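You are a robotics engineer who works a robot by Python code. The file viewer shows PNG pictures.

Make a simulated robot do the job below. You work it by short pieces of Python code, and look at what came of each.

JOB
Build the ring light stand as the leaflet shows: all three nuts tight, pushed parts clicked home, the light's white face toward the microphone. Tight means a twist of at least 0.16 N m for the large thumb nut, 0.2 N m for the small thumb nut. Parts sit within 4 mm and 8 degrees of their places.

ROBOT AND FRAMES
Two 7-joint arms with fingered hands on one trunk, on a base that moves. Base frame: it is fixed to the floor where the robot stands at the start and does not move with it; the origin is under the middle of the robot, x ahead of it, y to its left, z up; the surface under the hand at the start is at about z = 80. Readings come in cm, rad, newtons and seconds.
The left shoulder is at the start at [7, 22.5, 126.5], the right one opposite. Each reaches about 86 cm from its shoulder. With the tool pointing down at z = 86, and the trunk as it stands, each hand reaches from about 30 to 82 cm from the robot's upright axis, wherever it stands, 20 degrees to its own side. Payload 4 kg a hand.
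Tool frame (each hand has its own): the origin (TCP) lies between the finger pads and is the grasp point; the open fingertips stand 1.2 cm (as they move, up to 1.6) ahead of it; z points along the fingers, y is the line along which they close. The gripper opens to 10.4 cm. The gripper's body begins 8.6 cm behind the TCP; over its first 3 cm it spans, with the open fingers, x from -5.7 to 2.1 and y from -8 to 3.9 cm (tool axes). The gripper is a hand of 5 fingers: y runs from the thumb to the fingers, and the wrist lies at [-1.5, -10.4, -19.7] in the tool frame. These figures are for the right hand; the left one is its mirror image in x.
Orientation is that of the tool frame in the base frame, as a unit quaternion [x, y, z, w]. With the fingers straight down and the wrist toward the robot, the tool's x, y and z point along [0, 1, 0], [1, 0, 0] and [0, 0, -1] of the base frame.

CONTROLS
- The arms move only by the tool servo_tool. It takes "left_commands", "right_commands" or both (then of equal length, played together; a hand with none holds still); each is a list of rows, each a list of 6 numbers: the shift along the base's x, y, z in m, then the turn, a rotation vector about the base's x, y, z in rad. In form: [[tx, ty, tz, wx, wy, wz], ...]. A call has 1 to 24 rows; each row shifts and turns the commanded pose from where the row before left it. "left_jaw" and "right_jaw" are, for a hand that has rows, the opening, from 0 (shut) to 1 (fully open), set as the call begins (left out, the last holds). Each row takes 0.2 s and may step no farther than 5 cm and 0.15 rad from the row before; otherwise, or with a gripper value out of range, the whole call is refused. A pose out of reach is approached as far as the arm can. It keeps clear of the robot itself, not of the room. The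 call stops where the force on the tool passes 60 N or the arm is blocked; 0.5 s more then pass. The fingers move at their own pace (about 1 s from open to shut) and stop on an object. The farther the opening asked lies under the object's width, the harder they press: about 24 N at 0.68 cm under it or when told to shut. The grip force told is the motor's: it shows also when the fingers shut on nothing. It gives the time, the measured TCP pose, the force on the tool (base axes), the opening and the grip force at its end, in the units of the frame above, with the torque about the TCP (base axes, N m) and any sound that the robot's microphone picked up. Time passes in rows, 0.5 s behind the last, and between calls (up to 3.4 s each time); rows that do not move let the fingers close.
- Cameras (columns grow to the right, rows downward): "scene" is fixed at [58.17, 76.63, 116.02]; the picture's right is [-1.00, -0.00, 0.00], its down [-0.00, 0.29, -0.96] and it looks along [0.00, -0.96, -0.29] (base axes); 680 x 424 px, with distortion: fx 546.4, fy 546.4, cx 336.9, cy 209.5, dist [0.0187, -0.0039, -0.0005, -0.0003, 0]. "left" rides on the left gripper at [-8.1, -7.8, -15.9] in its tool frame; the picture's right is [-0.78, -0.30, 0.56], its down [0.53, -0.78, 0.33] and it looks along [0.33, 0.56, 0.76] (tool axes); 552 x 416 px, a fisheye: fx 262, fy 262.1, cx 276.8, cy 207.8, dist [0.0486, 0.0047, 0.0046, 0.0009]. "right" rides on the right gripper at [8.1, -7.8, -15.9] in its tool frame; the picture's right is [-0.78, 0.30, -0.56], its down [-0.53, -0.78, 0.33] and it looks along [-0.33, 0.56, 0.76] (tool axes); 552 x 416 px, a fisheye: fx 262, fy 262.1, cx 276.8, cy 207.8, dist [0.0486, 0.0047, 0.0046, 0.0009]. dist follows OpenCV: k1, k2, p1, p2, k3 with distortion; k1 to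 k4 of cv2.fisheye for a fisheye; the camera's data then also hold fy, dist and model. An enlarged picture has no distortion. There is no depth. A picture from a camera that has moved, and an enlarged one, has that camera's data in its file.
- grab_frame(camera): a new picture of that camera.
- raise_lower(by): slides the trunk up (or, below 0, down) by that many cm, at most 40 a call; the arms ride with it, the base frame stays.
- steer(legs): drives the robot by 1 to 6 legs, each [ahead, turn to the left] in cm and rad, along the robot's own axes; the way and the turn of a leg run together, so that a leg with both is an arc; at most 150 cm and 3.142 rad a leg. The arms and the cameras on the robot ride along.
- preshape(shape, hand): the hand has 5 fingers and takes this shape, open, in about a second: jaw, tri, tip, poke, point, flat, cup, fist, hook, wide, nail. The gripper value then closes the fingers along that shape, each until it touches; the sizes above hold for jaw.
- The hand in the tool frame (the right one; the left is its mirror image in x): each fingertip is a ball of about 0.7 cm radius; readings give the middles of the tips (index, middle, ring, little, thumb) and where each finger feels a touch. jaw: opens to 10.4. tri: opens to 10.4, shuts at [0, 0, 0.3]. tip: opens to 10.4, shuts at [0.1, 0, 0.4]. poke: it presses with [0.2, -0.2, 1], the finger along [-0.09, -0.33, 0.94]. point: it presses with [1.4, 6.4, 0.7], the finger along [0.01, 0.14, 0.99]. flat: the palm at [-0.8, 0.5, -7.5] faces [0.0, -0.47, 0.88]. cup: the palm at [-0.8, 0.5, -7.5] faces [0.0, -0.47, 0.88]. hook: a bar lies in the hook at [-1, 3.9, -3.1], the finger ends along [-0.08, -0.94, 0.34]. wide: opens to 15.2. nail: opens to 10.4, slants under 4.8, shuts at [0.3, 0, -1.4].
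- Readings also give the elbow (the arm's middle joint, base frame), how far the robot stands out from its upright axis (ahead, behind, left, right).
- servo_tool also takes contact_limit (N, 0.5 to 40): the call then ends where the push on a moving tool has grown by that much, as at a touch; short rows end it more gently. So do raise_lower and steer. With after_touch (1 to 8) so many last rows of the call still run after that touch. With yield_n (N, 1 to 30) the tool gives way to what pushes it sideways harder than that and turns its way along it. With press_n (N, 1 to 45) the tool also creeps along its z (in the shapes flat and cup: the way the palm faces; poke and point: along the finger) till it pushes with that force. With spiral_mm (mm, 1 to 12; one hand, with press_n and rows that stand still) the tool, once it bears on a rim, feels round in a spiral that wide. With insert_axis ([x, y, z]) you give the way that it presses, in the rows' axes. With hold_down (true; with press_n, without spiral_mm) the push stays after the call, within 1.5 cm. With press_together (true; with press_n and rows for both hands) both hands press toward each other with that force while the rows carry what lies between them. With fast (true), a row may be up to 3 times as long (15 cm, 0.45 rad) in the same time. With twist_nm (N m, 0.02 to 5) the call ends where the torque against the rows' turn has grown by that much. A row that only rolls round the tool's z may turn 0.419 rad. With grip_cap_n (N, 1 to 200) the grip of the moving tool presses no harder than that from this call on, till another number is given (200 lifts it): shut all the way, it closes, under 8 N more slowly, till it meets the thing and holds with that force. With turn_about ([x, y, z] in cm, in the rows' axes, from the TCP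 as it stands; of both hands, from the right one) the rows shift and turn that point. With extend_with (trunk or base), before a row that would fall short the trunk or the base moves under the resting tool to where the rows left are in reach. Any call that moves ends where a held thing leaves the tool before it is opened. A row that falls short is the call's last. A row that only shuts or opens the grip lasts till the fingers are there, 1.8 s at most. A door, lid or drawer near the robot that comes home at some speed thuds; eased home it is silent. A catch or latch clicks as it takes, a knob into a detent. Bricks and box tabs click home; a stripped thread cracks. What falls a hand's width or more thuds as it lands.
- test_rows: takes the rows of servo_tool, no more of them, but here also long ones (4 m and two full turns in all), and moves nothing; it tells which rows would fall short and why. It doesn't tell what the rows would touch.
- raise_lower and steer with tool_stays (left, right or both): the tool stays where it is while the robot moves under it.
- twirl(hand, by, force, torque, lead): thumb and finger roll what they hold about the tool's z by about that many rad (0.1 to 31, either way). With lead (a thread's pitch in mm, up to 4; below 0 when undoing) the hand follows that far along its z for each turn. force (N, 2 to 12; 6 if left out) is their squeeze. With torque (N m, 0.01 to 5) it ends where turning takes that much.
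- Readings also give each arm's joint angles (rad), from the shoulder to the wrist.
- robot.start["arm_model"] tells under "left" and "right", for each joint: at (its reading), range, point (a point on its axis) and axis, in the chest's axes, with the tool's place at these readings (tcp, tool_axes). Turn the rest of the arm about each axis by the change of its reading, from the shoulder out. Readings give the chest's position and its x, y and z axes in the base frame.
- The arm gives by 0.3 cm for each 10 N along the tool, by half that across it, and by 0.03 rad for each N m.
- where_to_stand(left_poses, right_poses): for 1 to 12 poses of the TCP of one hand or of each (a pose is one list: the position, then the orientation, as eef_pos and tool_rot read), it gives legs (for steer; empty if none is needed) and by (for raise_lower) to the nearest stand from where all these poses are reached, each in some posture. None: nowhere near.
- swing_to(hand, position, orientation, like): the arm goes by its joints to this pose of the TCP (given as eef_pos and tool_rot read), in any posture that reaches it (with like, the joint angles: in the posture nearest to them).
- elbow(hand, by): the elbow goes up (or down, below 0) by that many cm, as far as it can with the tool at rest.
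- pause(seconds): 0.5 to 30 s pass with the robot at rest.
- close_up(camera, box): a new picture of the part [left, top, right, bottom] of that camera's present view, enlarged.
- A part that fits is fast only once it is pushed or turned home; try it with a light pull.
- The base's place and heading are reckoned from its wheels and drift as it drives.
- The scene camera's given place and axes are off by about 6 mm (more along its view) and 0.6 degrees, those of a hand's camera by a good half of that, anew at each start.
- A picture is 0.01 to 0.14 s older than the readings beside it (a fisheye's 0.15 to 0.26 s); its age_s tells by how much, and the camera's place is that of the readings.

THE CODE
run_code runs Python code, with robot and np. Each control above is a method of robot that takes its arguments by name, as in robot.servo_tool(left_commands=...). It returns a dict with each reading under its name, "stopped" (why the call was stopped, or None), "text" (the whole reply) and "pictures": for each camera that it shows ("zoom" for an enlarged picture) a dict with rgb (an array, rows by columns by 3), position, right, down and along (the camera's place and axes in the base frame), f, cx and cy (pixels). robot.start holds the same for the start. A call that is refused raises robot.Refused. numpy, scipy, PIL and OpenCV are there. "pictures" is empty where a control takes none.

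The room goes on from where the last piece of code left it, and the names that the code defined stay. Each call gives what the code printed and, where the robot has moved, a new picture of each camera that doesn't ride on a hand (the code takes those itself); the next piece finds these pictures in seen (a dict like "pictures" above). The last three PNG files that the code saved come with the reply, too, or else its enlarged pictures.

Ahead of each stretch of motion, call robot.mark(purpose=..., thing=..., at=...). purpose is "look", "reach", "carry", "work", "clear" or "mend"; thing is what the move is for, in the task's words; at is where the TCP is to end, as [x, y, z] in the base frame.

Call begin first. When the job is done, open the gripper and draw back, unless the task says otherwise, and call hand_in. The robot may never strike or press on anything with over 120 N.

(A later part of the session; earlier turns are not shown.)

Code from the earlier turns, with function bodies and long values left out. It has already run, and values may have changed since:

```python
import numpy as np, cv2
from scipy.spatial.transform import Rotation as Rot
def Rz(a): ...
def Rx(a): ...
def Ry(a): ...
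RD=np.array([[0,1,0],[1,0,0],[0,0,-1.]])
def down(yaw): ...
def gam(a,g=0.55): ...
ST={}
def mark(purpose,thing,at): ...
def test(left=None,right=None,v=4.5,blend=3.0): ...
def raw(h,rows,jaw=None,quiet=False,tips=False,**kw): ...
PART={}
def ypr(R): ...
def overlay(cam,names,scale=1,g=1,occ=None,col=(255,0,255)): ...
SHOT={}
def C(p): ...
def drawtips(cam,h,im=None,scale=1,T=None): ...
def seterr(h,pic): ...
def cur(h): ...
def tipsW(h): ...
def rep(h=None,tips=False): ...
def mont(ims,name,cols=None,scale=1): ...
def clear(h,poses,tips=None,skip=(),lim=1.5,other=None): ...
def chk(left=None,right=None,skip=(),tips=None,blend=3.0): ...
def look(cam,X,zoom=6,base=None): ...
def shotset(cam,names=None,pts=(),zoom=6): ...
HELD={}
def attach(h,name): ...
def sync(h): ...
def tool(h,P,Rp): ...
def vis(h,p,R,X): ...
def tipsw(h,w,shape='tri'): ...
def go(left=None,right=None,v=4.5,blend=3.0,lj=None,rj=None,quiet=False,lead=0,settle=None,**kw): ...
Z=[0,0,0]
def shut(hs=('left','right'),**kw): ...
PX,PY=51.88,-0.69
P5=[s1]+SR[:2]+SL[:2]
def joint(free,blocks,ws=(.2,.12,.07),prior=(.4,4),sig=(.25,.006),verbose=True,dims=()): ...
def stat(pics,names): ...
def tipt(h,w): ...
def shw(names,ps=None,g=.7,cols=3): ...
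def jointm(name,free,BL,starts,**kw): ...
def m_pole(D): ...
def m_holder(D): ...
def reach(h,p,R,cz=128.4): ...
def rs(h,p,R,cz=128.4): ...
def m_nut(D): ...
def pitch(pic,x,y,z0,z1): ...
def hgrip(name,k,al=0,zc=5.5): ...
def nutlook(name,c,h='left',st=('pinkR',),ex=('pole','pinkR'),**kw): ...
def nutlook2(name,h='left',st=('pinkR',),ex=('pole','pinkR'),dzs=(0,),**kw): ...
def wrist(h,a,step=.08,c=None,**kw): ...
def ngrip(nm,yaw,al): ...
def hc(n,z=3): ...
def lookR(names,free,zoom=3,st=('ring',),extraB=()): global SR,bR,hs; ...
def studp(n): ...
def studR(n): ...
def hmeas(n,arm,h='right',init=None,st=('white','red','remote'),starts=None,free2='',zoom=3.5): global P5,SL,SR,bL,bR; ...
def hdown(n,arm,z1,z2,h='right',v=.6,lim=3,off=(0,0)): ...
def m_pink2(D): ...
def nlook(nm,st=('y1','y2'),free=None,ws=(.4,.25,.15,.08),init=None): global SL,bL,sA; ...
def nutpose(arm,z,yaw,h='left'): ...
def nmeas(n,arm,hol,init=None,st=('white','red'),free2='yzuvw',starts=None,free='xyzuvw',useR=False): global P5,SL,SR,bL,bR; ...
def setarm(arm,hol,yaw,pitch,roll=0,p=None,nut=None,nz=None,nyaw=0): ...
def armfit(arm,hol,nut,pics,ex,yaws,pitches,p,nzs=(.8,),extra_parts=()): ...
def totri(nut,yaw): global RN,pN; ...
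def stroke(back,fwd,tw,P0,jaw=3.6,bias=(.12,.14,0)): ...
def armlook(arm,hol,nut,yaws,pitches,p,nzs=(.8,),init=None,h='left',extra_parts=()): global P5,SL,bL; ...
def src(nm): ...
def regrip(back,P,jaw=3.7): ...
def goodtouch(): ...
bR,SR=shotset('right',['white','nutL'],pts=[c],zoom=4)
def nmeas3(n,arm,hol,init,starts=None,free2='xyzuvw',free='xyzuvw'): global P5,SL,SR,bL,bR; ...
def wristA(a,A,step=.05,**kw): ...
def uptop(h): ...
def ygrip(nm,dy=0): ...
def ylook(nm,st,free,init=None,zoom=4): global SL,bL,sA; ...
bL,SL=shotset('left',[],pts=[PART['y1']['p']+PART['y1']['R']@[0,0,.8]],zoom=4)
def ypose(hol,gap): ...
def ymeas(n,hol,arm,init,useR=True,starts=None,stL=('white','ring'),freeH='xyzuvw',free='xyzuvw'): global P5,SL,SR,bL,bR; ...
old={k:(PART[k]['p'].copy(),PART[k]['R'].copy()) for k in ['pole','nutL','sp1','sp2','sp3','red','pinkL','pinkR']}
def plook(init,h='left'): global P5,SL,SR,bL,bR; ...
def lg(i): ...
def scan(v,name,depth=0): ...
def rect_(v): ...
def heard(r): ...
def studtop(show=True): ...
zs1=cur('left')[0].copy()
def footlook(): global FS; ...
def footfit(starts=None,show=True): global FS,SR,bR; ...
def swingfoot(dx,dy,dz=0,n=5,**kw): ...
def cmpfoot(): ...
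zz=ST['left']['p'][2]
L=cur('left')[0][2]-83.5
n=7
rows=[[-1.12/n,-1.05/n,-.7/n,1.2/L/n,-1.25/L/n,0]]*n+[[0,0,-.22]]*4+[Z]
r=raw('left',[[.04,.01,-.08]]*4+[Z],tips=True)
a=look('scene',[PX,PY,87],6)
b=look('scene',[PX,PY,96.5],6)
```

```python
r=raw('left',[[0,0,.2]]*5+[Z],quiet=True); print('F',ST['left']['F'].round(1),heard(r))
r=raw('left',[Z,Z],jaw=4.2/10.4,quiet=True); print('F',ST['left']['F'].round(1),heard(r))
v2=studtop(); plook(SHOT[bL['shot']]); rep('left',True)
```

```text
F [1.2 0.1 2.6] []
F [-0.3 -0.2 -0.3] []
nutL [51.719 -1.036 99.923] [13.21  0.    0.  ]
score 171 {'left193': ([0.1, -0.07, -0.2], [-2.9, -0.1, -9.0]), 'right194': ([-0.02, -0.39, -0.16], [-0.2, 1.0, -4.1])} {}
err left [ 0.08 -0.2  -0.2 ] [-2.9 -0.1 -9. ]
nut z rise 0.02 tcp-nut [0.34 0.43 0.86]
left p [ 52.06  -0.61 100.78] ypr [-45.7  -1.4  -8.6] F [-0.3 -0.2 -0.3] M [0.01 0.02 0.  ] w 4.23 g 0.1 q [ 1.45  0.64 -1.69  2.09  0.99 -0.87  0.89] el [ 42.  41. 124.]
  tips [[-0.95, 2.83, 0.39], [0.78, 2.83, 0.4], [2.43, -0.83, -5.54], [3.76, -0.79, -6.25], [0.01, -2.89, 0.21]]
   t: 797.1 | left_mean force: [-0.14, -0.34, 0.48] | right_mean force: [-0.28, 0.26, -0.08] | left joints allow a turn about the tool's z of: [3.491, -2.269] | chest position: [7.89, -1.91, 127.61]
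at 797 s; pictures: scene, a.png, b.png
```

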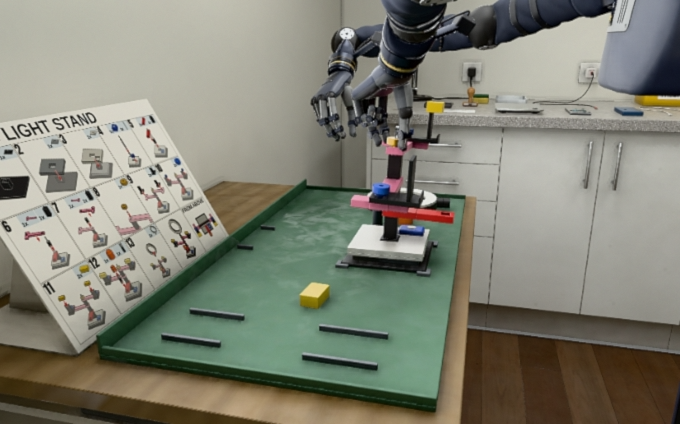

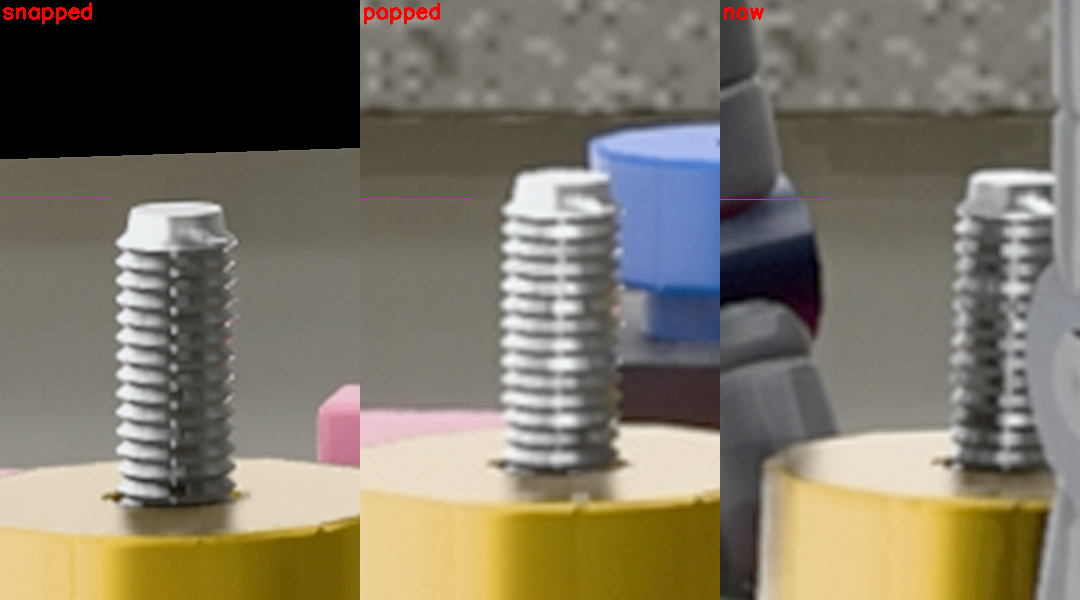

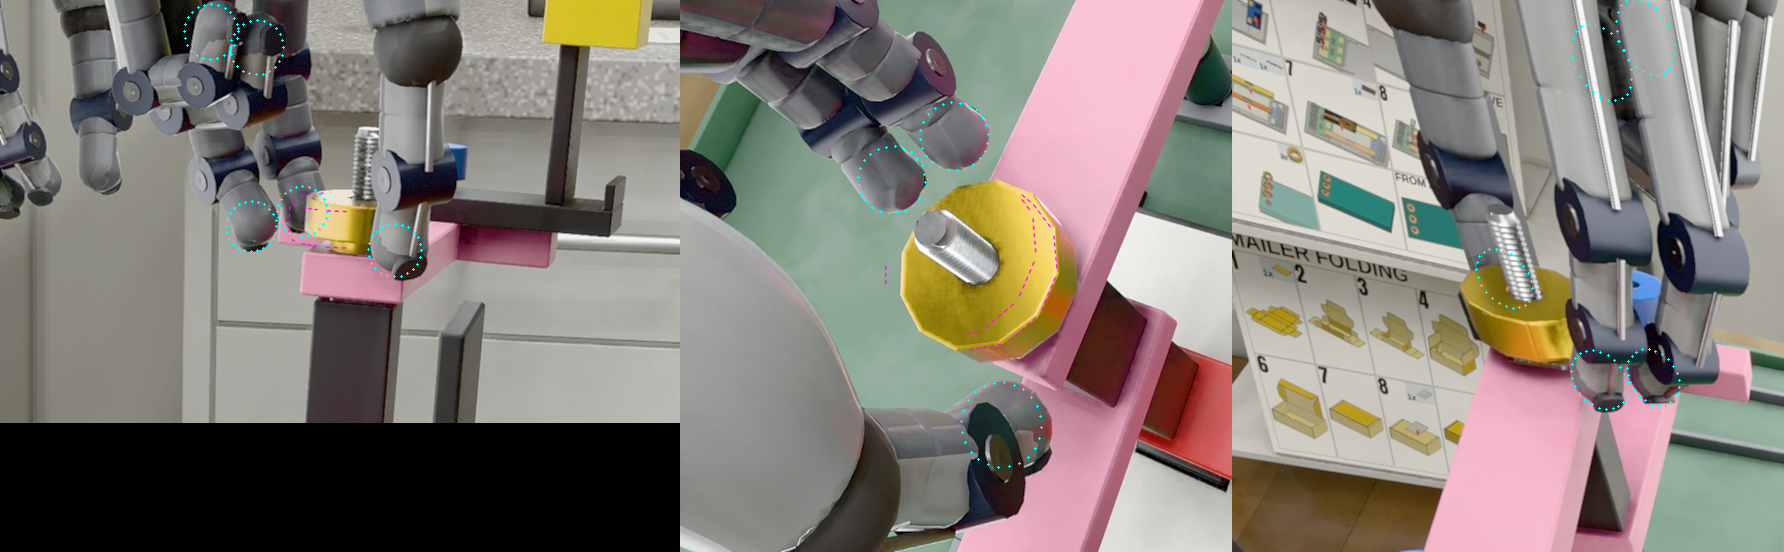

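```python
PART['nutL']['p']=np.array([51.2,-1.0,100.08]); PART['nutL']['R']=Ry(-2)@Rx(.8)@Rz(13.2)
plook([.1,-.1,-.15,0,0,-.007])
N=PART['nutL']['p']; ax=(N-[PX,PY,82.5]); ax/=np.linalg.norm(ax); top=N+ax*3.37; print('top',top.round(2))
Rp=down(-45); th=np.array([0,-2.89,.21]); pp=top+[0,0,.75]-Rp@th; print(pp.round(2),rs('left',pp,Rp))
pl,Rl=cur('left')
wl=[(pl+[-.3,-.2,2.0],Rl),(np.array([52.,-1.2,104.8]),Rp),(pp+[0,0,.6],Rp)]
PART['pole']['p']=np.array([PX,PY,81.7]); PART['pole']['R']=Rot.from_rotvec(np.cross([0,0,1],ax)).as_matrix()
PART['pinkR']['p']=np.array([51.25,-.9,98.9]); setarm('pinkR','h2',-90,3.5,nut='nutB',nz=.7); PART['y1']['p'],PART['y1']['R']=ypose('h2',-1.17)
chk(wl,blend=1)
```

```text
nutL [ 51.238  -0.948 100.039] [13.21 -2.13  0.32]
score 181 {'left195': ([0.09, -0.11, -0.2], [-1.8, -0.1, -8.9]), 'right196': ([-0.01, -0.39, -0.16], [-0.3, 1.2, -4.0])} {}
err left [ 0.08 -0.22 -0.19] [-1.8 -0.1 -8.9]
nut z rise 0.14 tcp-nut [0.82 0.32 0.75]
top [ 51.11  -1.   103.41]
[ 53.16  -3.04 104.37] (0.0, 0.45)
clear left {'pinkR': (0.33, 'index8', 0), 'pole': (0.65, 'thumb8', 27), 'nutL': (0.36, 'thumb8', 3)}
at 797 s; pictures: b.png
```

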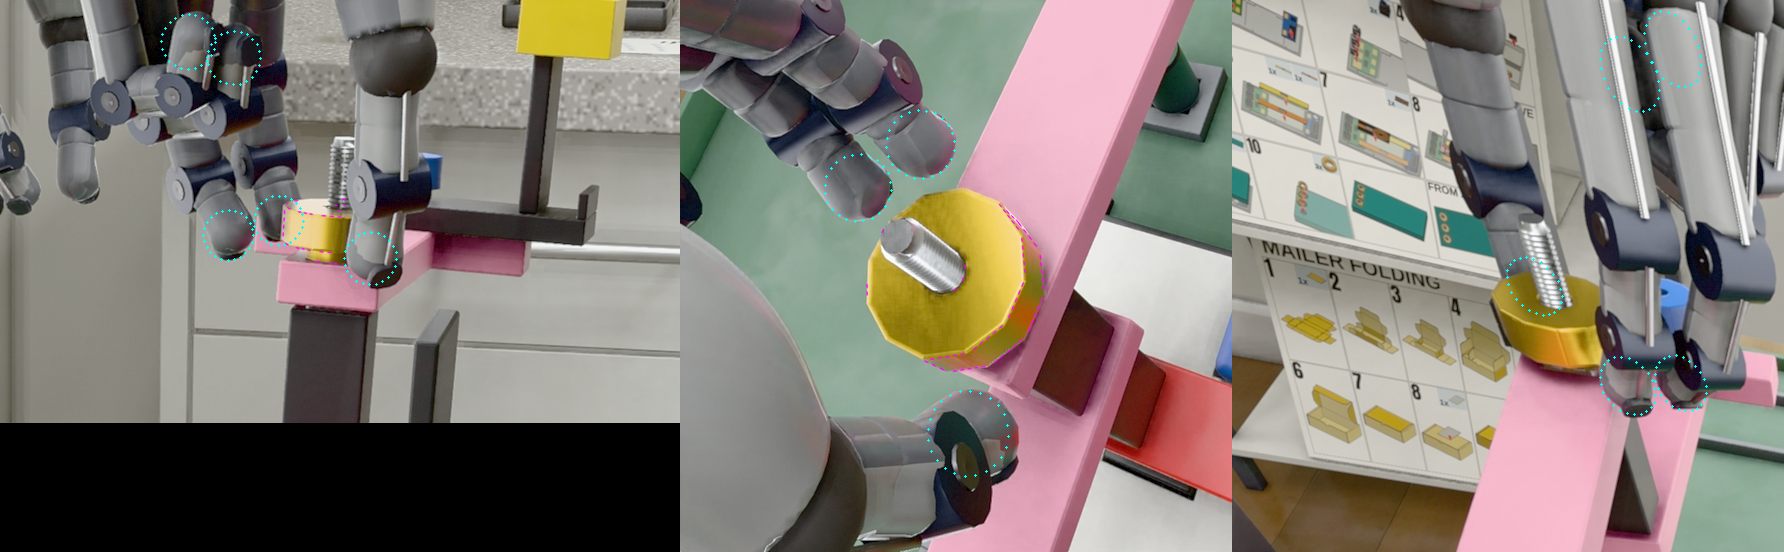

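```python
mark('mend','pole',pp)
wl=[(pl+[-.3,-.2,2.0],Rl),(np.array([52.,-1.3,105.2]),Rp),(pp+[0,0,.55],Rp)]
go(wl,v=1.3,blend=.8,contact_limit=3)
def tlook():
    global bL,SL,bR,SR,P5
    c=top+[0,0,-.3]; old=SHOT[bL['shot']].copy()
    bL,SL=shotset('left',['white','red'],pts=[c],zoom=4); SHOT[bL['shot']]=old
    bR,SR=shotset('right',['white'],pts=[c],zoom=6); SHOT[bR['shot']]=np.array([-.03,-.39,-.16,0,.001,-.004])
    s1=look('scene',c,6); P5=[s1,SL[0],SR[0]]
    for p in P5: p['occ']=list(PART)
    joint({'nutL':'xyz'},[(p,'nutL') for p in P5]+stat(SL,['white','remote'])+stat(SR,['white','remote']),ws=(.3,.15,.08),prior=(.3,3),verbose=False); seterr('left',bL)
    N=PART['nutL']['p']; a_=(N-[PX,PY,82.5]); t_=N+a_/np.linalg.norm(a_)*3.37
    print('nut',(N-[PX,PY,99.9]).round(2),'thumb-top',(tipsW('left')[4]-t_).round(2))
    mont([drawtips(C(p),'left',overlay(C(p),['nutL'],1,.6)) for p in P5],'b.png',3)
tlook()
```

```text
left p [ 53.23  -3.13 104.57] ypr [-45.   0.  -0.] F [0.  0.4 0.1] M [ 0.    0.   -0.01] w 4.23 g 0.1 q [ 1.56  0.49 -1.66  2.07  1.   -1.08  0.96] el [ 45.  37. 127.]
   t: 800.7 | left_mean force: [0.15, 0.03, 0.21] | right_mean force: [0.24, -0.24, 0.09] | left joints allow a turn about the tool's z of: [3.491, -2.269] | chest position: [7.89, -1.92, 127.61]
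err left [ 0.14 -0.17 -0.07] [-0.3  2.5 -6.2]
nut [-0.6  -0.31  0.13] thumb-top [0.07 0.03 1.09]
at 801 s; pictures: scene, b.png
```

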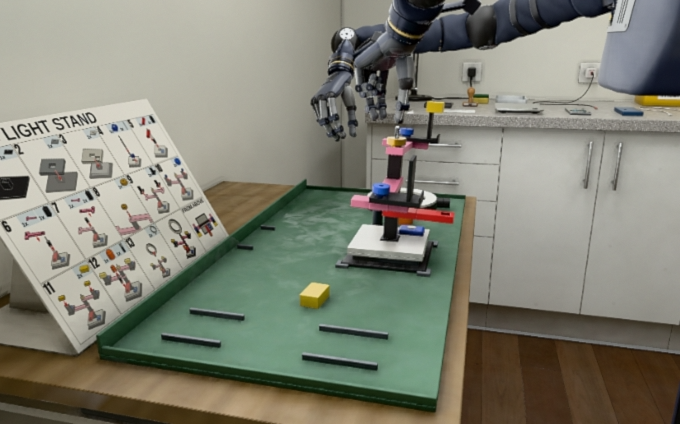

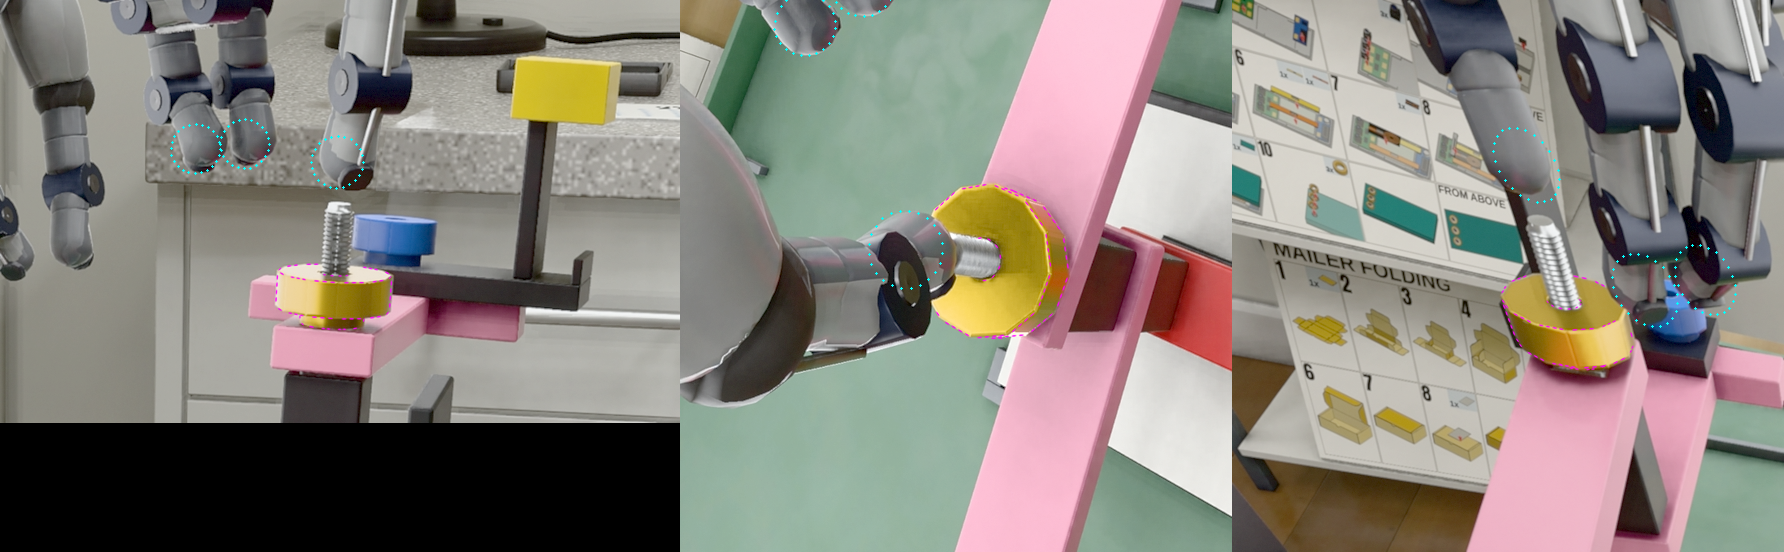

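```python
r=raw('left',[[.01,-.01,-.1]]*7,tips=True,contact_limit=2.5)
r=raw('left',[[.1,.045,-.06]]*7+[Z],tips=True)
tlook()
```

```text
left p [ 53.37  -3.09 104.24] ypr [-44.8   0.3  -0. ] F [ 0.2 -0.3  1.9] M [ 0.07  0.05 -0.04] w 4.08 g 0.1 q [ 1.54  0.48 -1.66  2.06  0.99 -1.07  0.96] el [ 45.  36. 126.]
  tips [[-0.95, 2.83, 0.39], [0.78, 2.83, 0.4], [2.53, -0.65, -5.59], [3.76, -0.79, -6.25], [0.01, -2.82, 0.25]]
   t: 802.9 | left_touch: [-, -, -, -, [-0.03, -2.84, 1.0]] | left joints allow a turn about the tool's z of: [3.491, -2.269] | chest position: [7.87, -1.91, 127.61] | stopped in row 7 (left hand): the force on the tool changed by as much as was asked; the commanded pose now lies on the row's line, as far along as the tool got
left p [ 53.95  -2.59 104.12] ypr [-44.9   0.3  -0. ] F [-0.2 -0.3  6.3] M [0.12 0.15 0.  ] w 4.08 g 0.0 q [ 1.54  0.49 -1.66  2.05  1.   -1.06  0.93] el [ 45.  37. 126.]
  tips [[-0.95, 2.83, 0.39], [0.78, 2.83, 0.4], [2.53, -0.65, -5.59], [3.76, -0.79, -6.25], [0.07, -2.91, 0.26]]
   t: 804.9 | left_touch: [-, -, -, -, [0.05, -2.87, 0.96]] | left joints allow a turn about the tool's z of: [3.491, -2.269] | chest position: [7.83, -1.9, 127.61] | heard: snap
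err left [ 0.12 -0.17 -0.07] [-1.4 -2.3 -7.7]
nut [-0.47 -0.22  0.09] thumb-top [0.61 0.47 0.51]
at 805 s; pictures: scene, b.png
```

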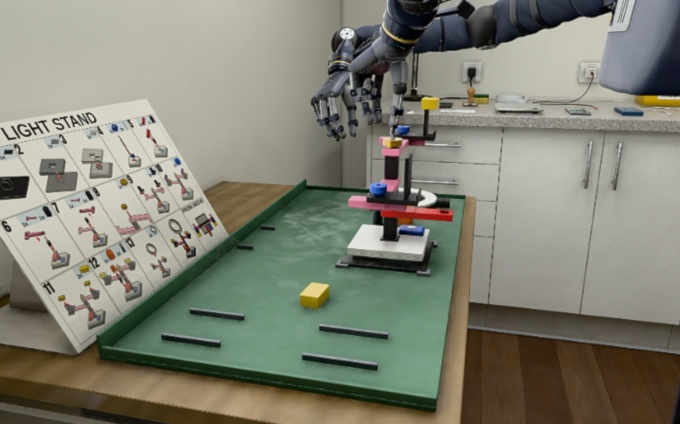

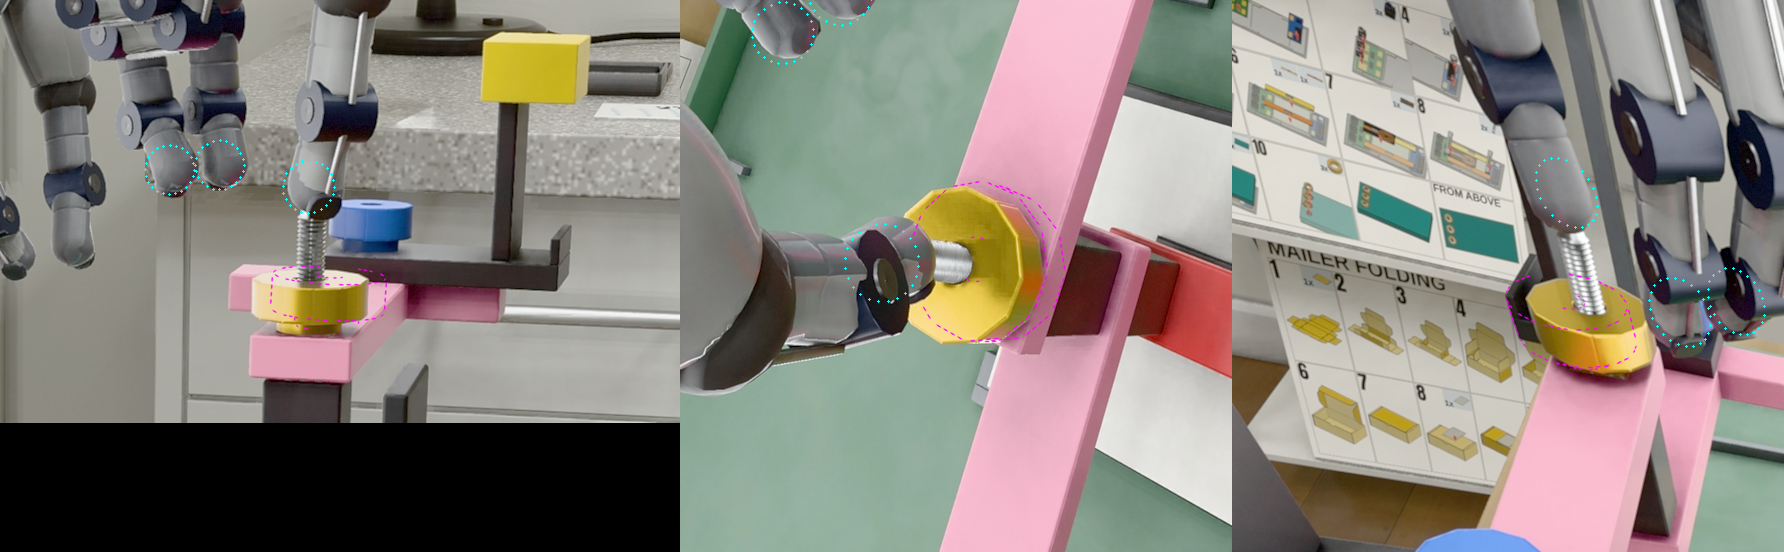

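```python
PART['nutL']['p']=np.array([PX,PY,99.9]); PART['nutL']['R']=Rz(13.2); PART['pole']['p']=np.array([PX,PY,81.5]); PART['pole']['R']=old['pole'][1]
PART['pinkR']['p']=np.array([51.9,-.6,98.72]); setarm('pinkR','h2',-89.7,2.4,nut='nutB',nz=.7); PART['y1']['p'],PART['y1']['R']=ypose('h2',-1.17)
PART['pinkL']['p']=np.array([51.88,-.62,93.48]); setarm('pinkL','h1',90.5,1.3,nut='nutA',nz=.77)
PART['sp3']['p'],PART['sp3']['R']=old['sp3']; print({k:PART[k]['p'].round(1) for k in ('sp1','sp2','sp3')}); PART['sp1']['p'],PART['sp1']['R']=old['sp1']
pg,Rg=ygrip('y2',-90); pg=pg+[0,0,.13]; pl,Rl=cur('left')
wl=[(pl+[0,0,2.0],Rl),(np.array([59,8,104.]),down(-70)),(pg+[0,-.5,9],Rg),(pg+[0,0,3.0],Rg)]
chk(wl,tips=tipsw('left',6),blend=2); r=test(wl,blend=2); clear('left',[(pg,Rg)],tipsw('left',6))
if 'every row' in r['text']:
    mark('clear','pole',wl[0][0]); raw('left',[[0,0,.3],[0,0,.6]],quiet=True)
    mark('reach','yellow clamp',pg)
    r=go(wl,v=4.5,blend=2,lj=6.0/10.4)
    studtop(); ylook('y2',['white'],{},init=[.1,-.1,-.1,0,0,0])
```

```text
{'sp1': array([51.9, -0.7, 84.2]), 'sp2': array([51.8, -0.7, 89.4]), 'sp3': array([51.8, -0.7, 84.2])}
clear left {'pole': (0.18, 'thumb8', 0)}
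13 rows: every row is in reach
left fingertips at the last pose, as now bent (base frame): [[60.6, 2.9, 84.5], [62.2, 2.4, 84.5], [64.9, 5.1, 90.5], [66.1, 4.8, 91.1], [63.3, 8.0, 84.6]]
clear left {'y2': (0.74, 'index8', 0), 'floor': (0.32, 'index8', 0)}
left p [59.49 19.44 85.26] ypr [-95.8   0.4   0.1] F [-0.8 -0.1 -0.3] M [ 0.02 -0.03  0.03] w 6.08 g 0.0 q [ 1.12  0.77 -1.59  1.33  2.01 -0.96 -1.4 ] el [ 38.  44. 117.]
   t: 809.4 | left_mean force: [-0.13, -0.12, -0.04] | right_mean force: [0.06, -0.03, -0.01] | left joints allow a turn about the tool's z of: [2.094, -0.524] | chest position: [7.84, -1.87, 128.34]
score 101 {'left201': ([0.03, -0.29, 0.01], [2.0, -3.1, -3.3])} {}
err left [ 0.05 -0.29  0.01] [ 2.  -3.1 -3.3]
tips in block frame [[-0.86, -3.96, 4.03], [0.85, -3.94, 4.1], [-0.06, 3.54, 4.31]]
at 809 s; pictures: scene, a.png, b.png
```

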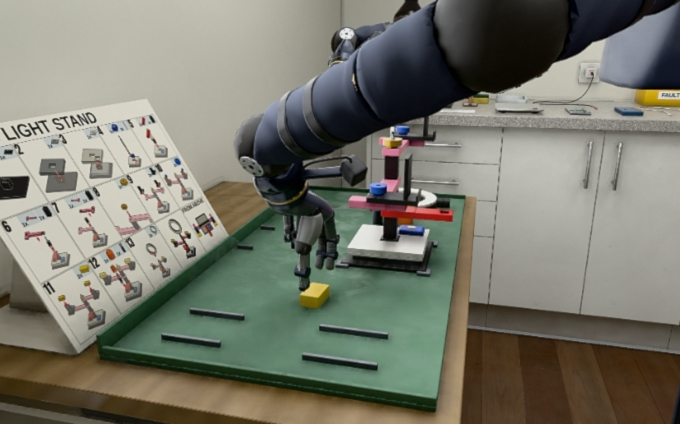

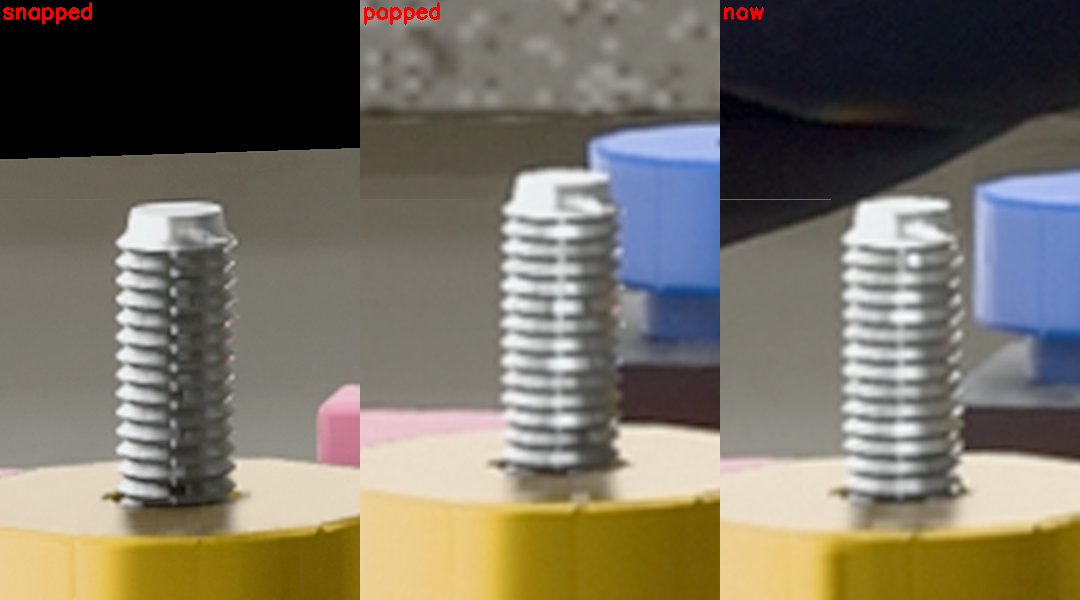

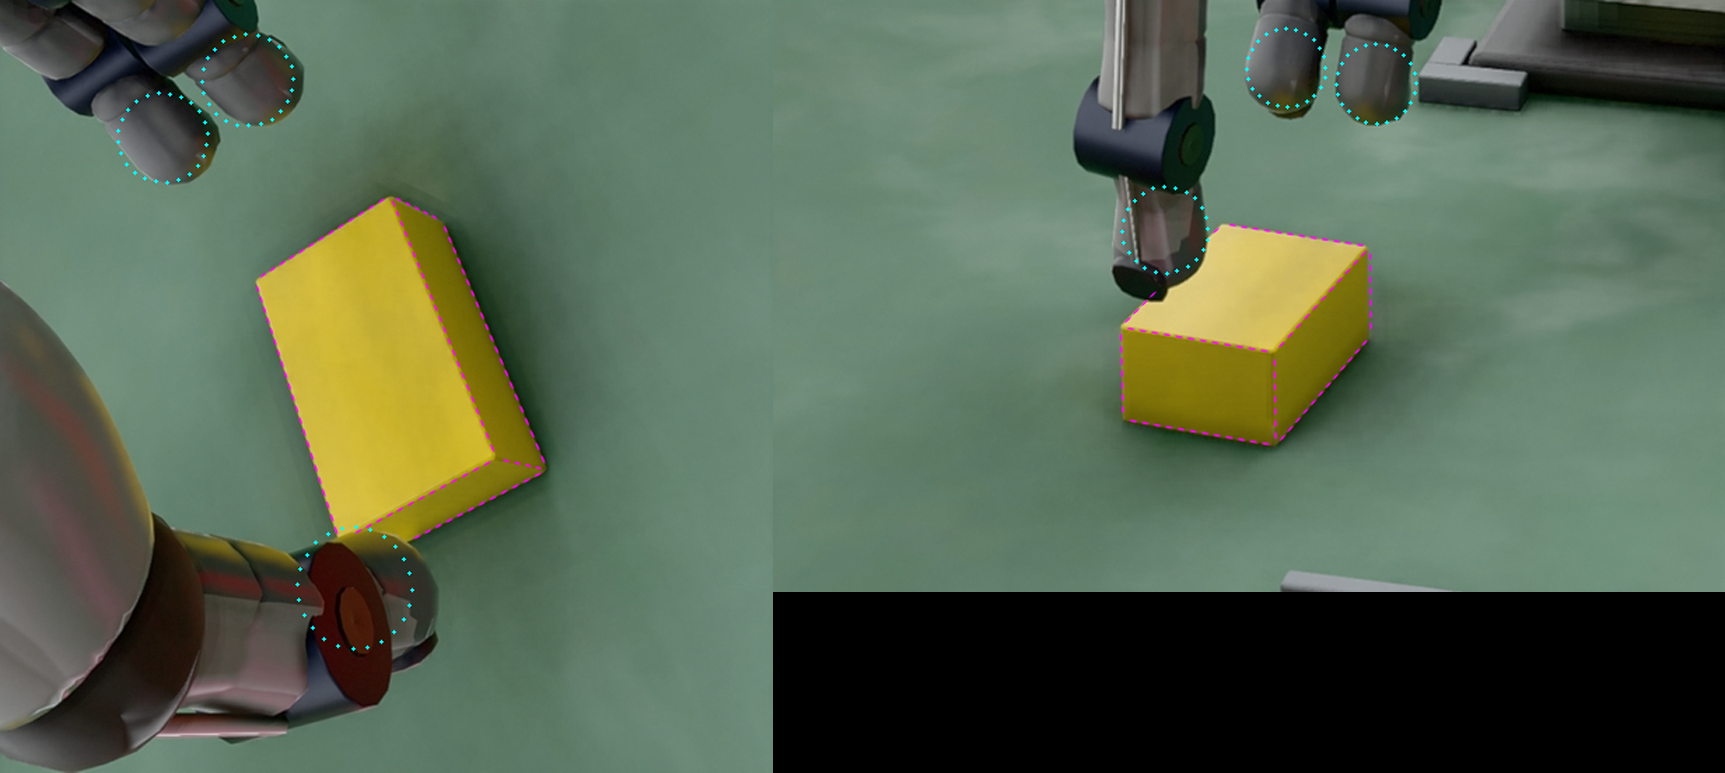

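```python
go([(pg+[0,0,1.5],Rg),(pg,Rg)],v=.8,blend=.5,contact_limit=4,quiet=True)
ylook('y2',['white'],{})
T=(tipsW('left')-PART['y2']['p'])@PART['y2']['R']
if .8<T[[0,1,4],2].min() and T[[0,1,4],2].max()<1.35 and abs(T[:2,0].mean())<.3:
    shut(['left'],grip_cap_n=20); ylook('y2',['white'],{'y2':'xyzuvw'}); attach('left','y2'); print(HELD['left'][1].round(2))
```

```text
score 110 {'left202': ([0.18, -0.27, -0.03], [0.4, -2.0, -1.9])} {}
err left [ 0.19 -0.27 -0.02] [ 0.4 -2.  -1.9]
tips in block frame [[-0.79, -3.69, 0.95], [0.92, -3.68, 1.02], [0.06, 3.81, 1.15]]
left p [59.55 19.58 82.22] ypr [-95.9  -0.1   0.2] F [-0.   0.2  0.7] M [-0.   -0.03  0.02] w 3.83 g 19.9 q [ 1.05  0.73 -1.56  1.24  2.03 -0.95 -1.5 ] el [ 38.  43. 115.]
  tips [[-0.8, 2.54, 0.37], [0.91, 2.34, 0.4], [2.46, -0.67, -5.74], [3.63, -0.82, -6.36], [-0.01, -2.93, 0.26]]
   t: 813.1 | left_mean force: [-0.21, 0.1, -0.16] | left_touch: [[-0.89, 2.05, 0.43], [0.95, 1.93, 0.36], -, -, [-0.02, -2.38, 0.29]] | right_mean force: [0.11, 0.07, 0.09] | left joints allow a turn about the tool's z of: [1.92, -0.524] | chest position: [7.84, -1.87, 128.34]
y2 [59.478 19.974 80.91 ] [-4.15 -0.15 -0.  ]
score 104 {'left203': ([0.19, -0.33, -0.0], [1.4, -3.3, -3.5])} {}
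err left [ 0.21 -0.34  0.01] [ 1.4 -3.3 -3.5]
tips in block frame [[-0.76, -2.96, 0.97], [0.95, -2.82, 0.94], [0.21, 2.48, 1.08]]
[-0.14 -0.44  1.34]
at 813 s; pictures: scene, b.png
```

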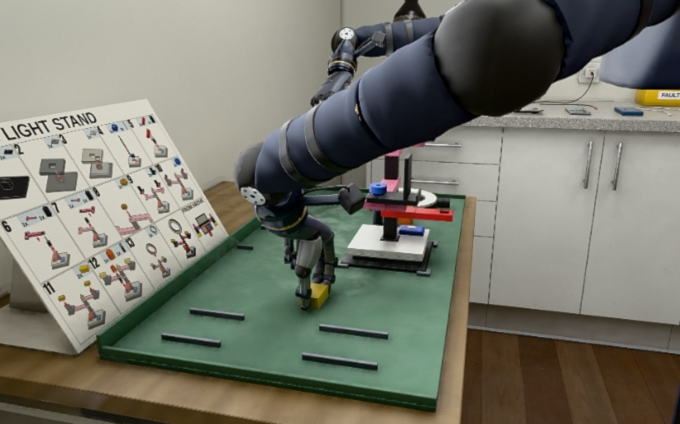

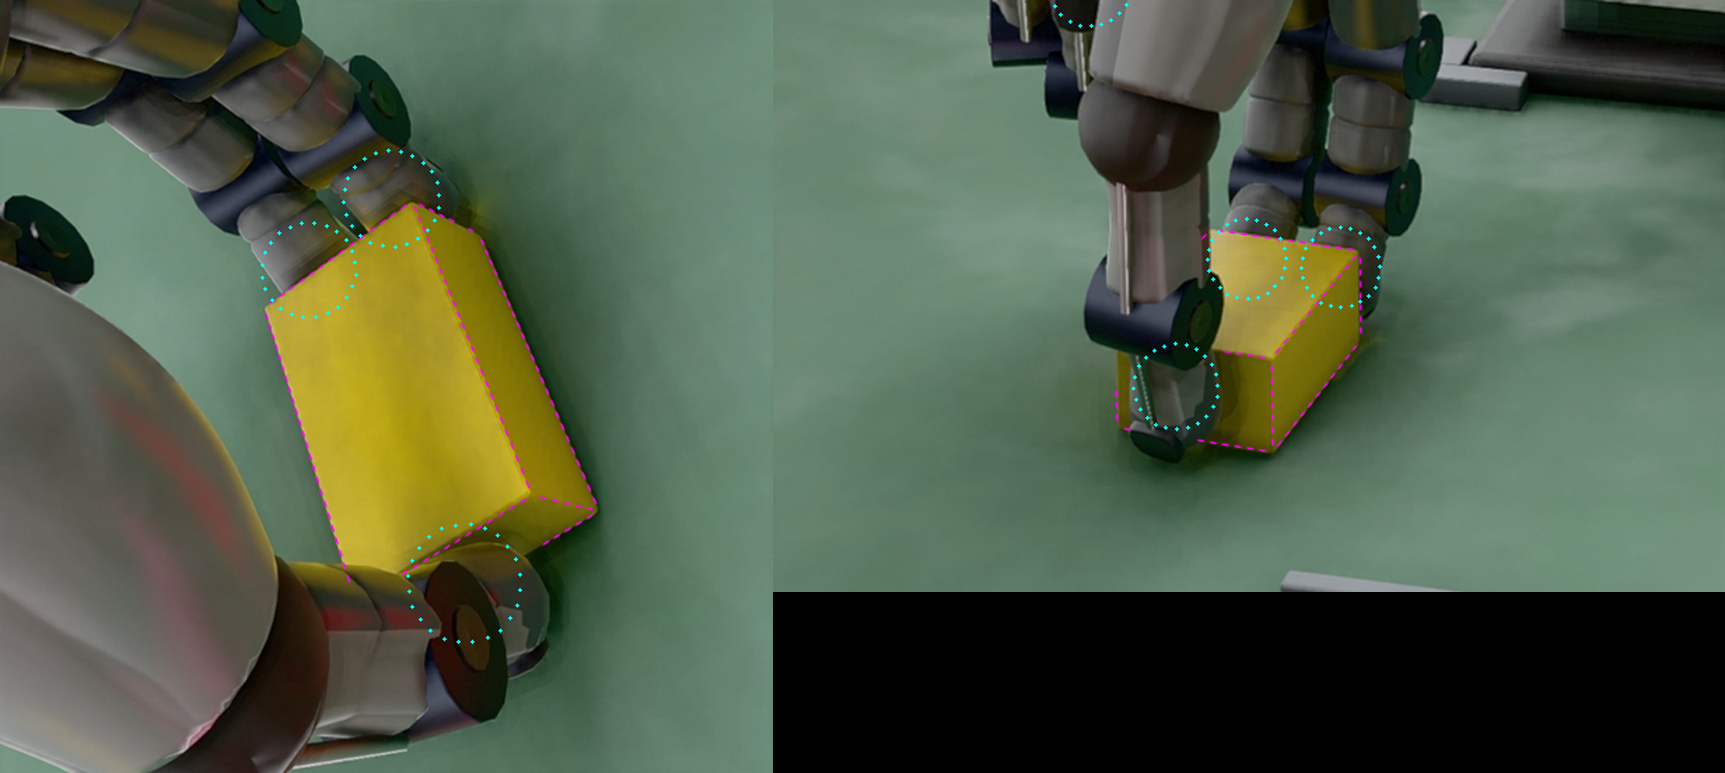

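```python
pt_,Rt_=tool('left',*ypose('h1',.85)); print(pt_.round(2),ypr(Rt_@RD.T).round(1),rs('left',pt_,Rt_))
pl,Rl=cur('left')
wl=[(pl+[0,0,4],Rl),(np.array([57,18,101.]),Rt_),(pt_+[2.5,1,2.6],Rt_),(pt_+[0,0,1.3],Rt_),(pt_,Rt_)]
chk(wl,skip=('y2',),blend=2); r=test(wl,blend=2)
if 'every row' in r['text']:
    mark('carry','yellow clamp',tool('left',*ypose('h1',-1.17))[0])
    go(wl,v=4,blend=2); sync('left')
    RINIT=np.array([-.05,-.38,-.16,0,0,-.004])
    ymeas('y2','h1','pinkL',[.05,-.15,0,0,0,0],stL=('white','red'))
```

```text
[ 47.07  11.74 103.37] [-91.4  -1.3   0.2] (0.0, 0.37)
clear left {'h1': (0.96, 'held', 29), 'floor': (0.08, 'held', 0)}
12 rows: every row is in reach
left fingertips at the last pose, as now bent (base frame): [[46.9, -1.3, 103.0], [48.6, -1.7, 103.0], [51.0, 1.1, 109.1], [52.1, 0.9, 109.6], [49.1, 3.7, 102.9]]
left p [ 47.16  11.84 103.25] ypr [-91.6  -1.4   0.2] F [ 0.3 -0.5  0.2] M [-0.03 -0.01  0.02] w 3.45 g 20.2 q [ 1.42  1.03 -1.59  2.14  1.8  -0.91 -0.63] el [ 33.  50. 126.]
   t: 816.3 | left_mean force: [-0.06, 0.07, -0.04] | left_touch: [[-0.95, 2.04, 0.37], [0.83, 1.9, 0.42], -, -, [-0.03, -2.43, 0.34]] | right_mean force: [0.01, -0.23, -0.03] | left joints allow a turn about the tool's z of: [2.967, -2.793] | chest position: [7.96, -1.81, 128.73]
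356 [ 46.99  12.21 102.07] [-0.6  1.5 -1.7]
356 [ 46.98  12.22 102.11] [-0.6  1.6 -1.6]
355 [ 46.99  12.21 102.11] [-0.6  1.6 -1.6]
355 [ 46.99  12.21 102.08] [-0.6  1.4 -1.9]
355 [ 46.99  12.21 102.11] [-0.6  1.6 -1.6]
{'left204': ([0.16, -0.18, -0.11], [0.4, -0.4, -0.8]), 'right205': ([0.11, -0.2, -0.12], [-1.2, 0.6, 0.3])}
err left [ 0.16 -0.18 -0.11] [ 0.4 -0.4 -0.8]
slot-upright [0.009 0.114 0.853] rel ypr [ 0.5  1.9 -0.5] holder [51.87 11.85 94.44] [-1.1 -0.5 -1.2]
at 816 s; pictures: scene, b.png
```

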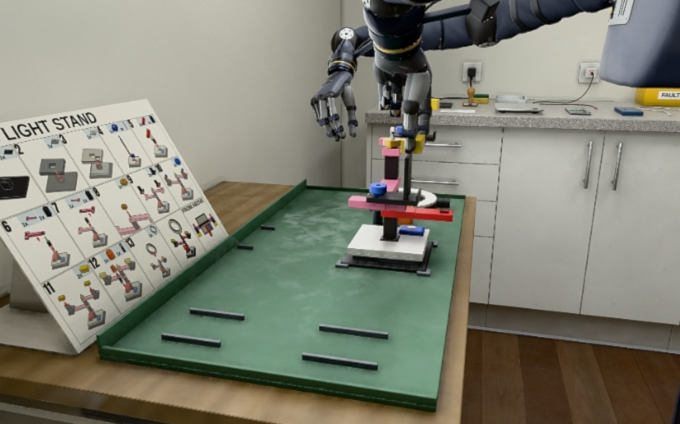

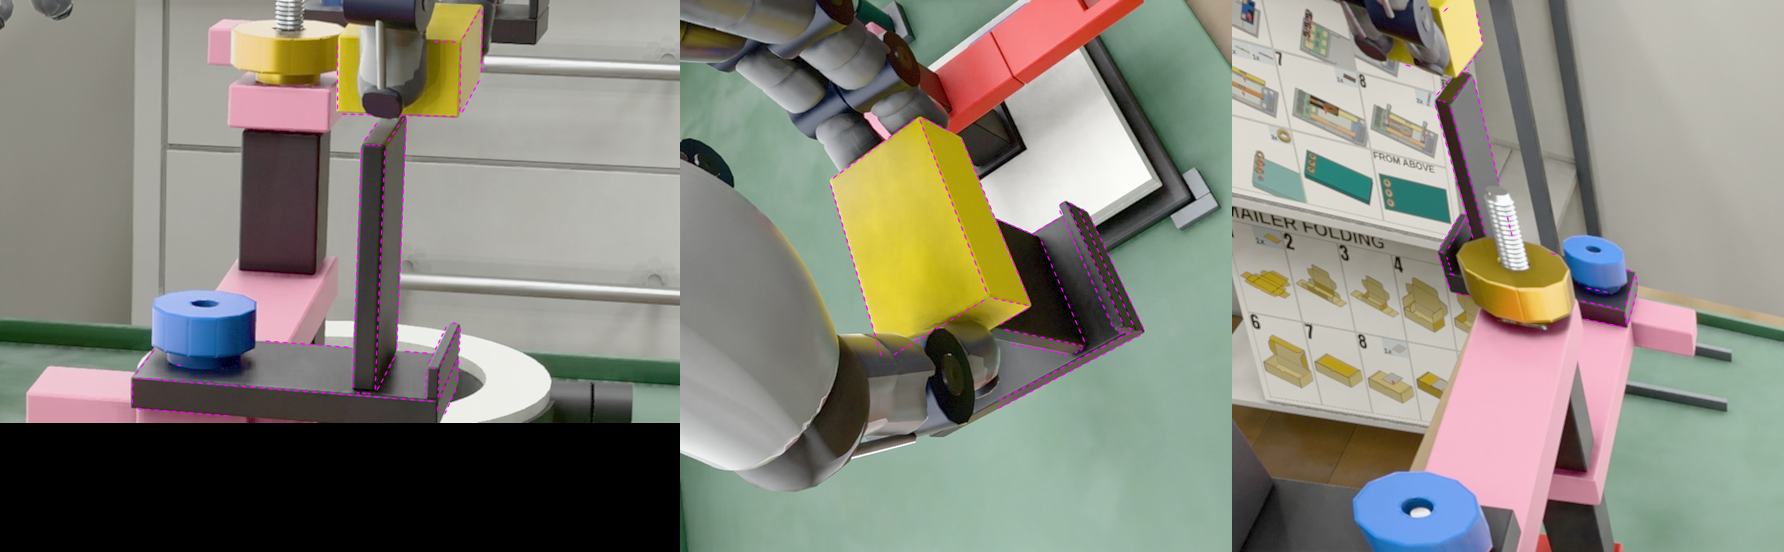

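```python
attach('left','y2')
p1,R1=tool('left',*ypose('h1',.3)); print((p1-cur('left')[0]).round(2))
go([(p1,R1)],v=.3,contact_limit=2.5); sync('left')
ymeas('y2','h1','pinkL',SHOT[bL['shot']],stL=('white','red'))
```

```text
[-0.04 -0.13 -0.57]
left p [ 46.96  11.75 102.73] ypr [-92.1  -1.1   1.4] F [ 0.3 -0.4 -1.2] M [0.01 0.01 0.02] w 3.46 g 20.4 q [ 1.41  1.03 -1.6   2.15  1.75 -0.89 -0.62] el [ 33.  50. 125.]
   t: 818.5 | left_mean force: [-0.05, -0.28, 0.11] | left_touch: [[-0.91, 2.09, 0.4], [0.73, 2.01, 0.35], -, -, [-0.15, -2.43, 0.24]] | right_mean force: [0.28, -0.04, -0.05] | left joints allow a turn about the tool's z of: [2.967, -1.047] | chest position: [7.95, -1.81, 128.73]
344 [ 46.81  12.03 101.6 ] [ 0.   0.2 -0.8]
343 [ 46.81  12.03 101.6 ] [-0.   0.2 -1. ]
343 [ 46.81  12.03 101.6 ] [ 0.   0.2 -0.9]
343 [ 46.81  12.03 101.6 ] [ 0.   0.2 -0.9]
342 [ 46.82  12.03 101.6 ] [-0.   0.2 -0.9]
{'left206': ([0.25, -0.35, -0.07], [-0.2, -1.5, 0.3]), 'right207': ([0.08, -0.21, -0.15], [-0.5, -0.1, -0.3])}
err left [ 0.27 -0.35 -0.06] [-0.2 -1.5  0.3]
slot-upright [-0.168 -0.04   0.382] rel ypr [1.1 0.5 0. ] holder [51.85 11.89 94.44] [-1.  -0.3 -0.9]
at 819 s; pictures: scene, b.png
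```

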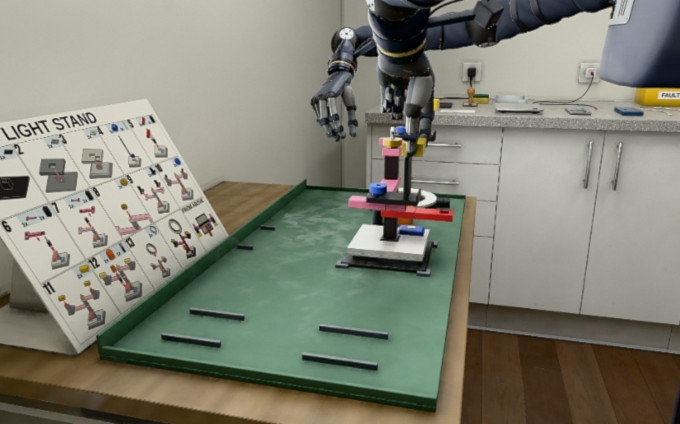

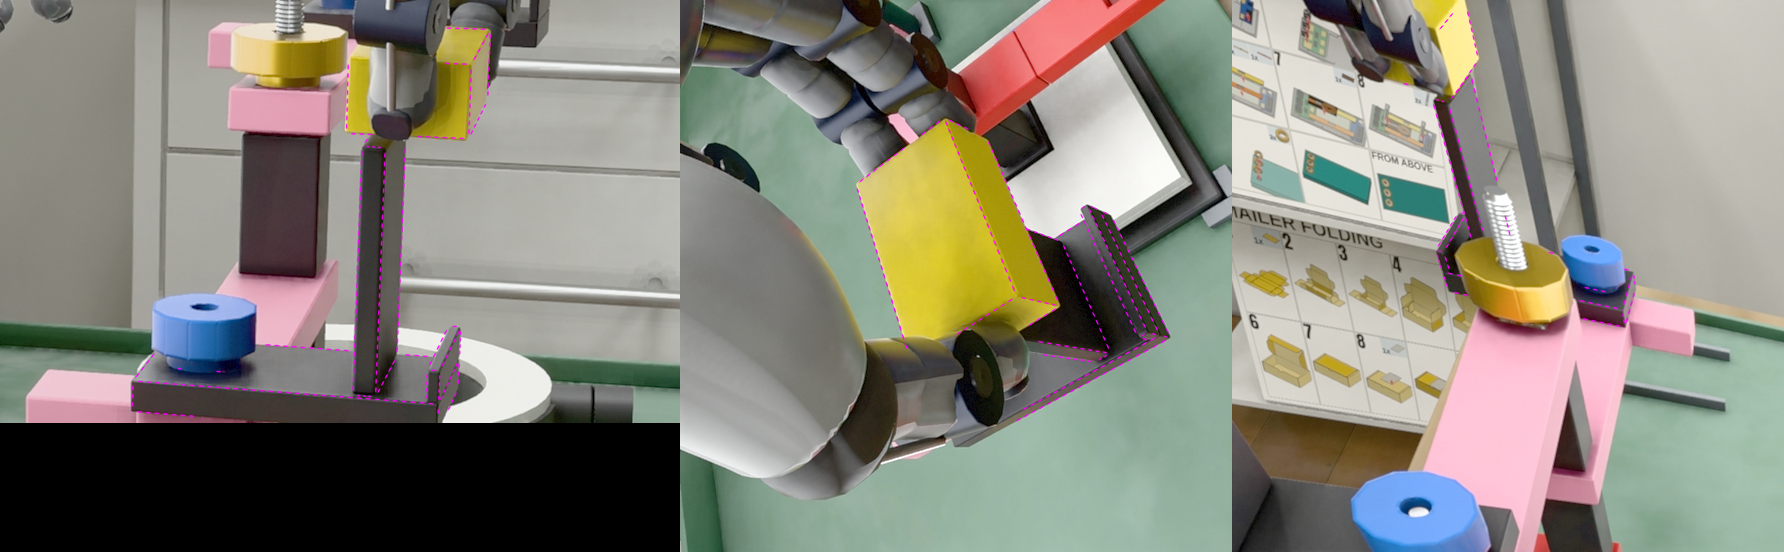

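```python
attach('left','y2')
raw('left',[[.05,.01,-.06,0,0,-.006]]*2+[Z,Z],contact_limit=2.5); sync('left')
ymeas('y2','h1','pinkL',SHOT[bL['shot']],stL=('white','red'))
```

```text
left p [ 47.29  11.7  102.7 ] ypr [-92.5  -0.9   1.9] F [-0.6  0.6  0.3] M [-0.03 -0.01  0.03] w 3.46 g 20.3 q [ 1.41  1.02 -1.6   2.15  1.75 -0.89 -0.63] el [ 34.  50. 125.]
   t: 819.5 | left_mean force: [0.2, -0.07, -0.08] | left_touch: [[-0.9, 2.03, 0.36], [0.79, 2.0, 0.4], -, -, [-0.11, -2.43, 0.29]] | right_mean force: [-0.46, 0.04, -0.21] | left joints allow a turn about the tool's z of: [2.967, -1.222] | chest position: [7.95, -1.81, 128.73]
347 [ 46.98  12.05 101.44] [-0.5 -0.1 -1. ]
347 [ 46.98  12.05 101.44] [-0.5 -0.2 -1. ]
347 [ 46.98  12.05 101.44] [-0.5 -0.2 -1. ]
347 [ 46.98  12.05 101.44] [-0.5 -0.2 -1. ]
346 [ 46.98  12.05 101.44] [-0.6 -0.3 -1.1]
{'right209': ([0.11, -0.22, -0.16], [-0.5, 0.6, 0.2]), 'left208': ([0.15, -0.27, -0.16], [0.8, -0.7, -1.3])}
err left [ 0.15 -0.27 -0.17] [ 0.8 -0.7 -1.3]
slot-upright [-0.003 -0.019  0.229] rel ypr [ 0.5  0.2 -0.1] holder [51.85 11.88 94.44] [-1.  -0.3 -0.9]
at 820 s; pictures: scene, b.png
```

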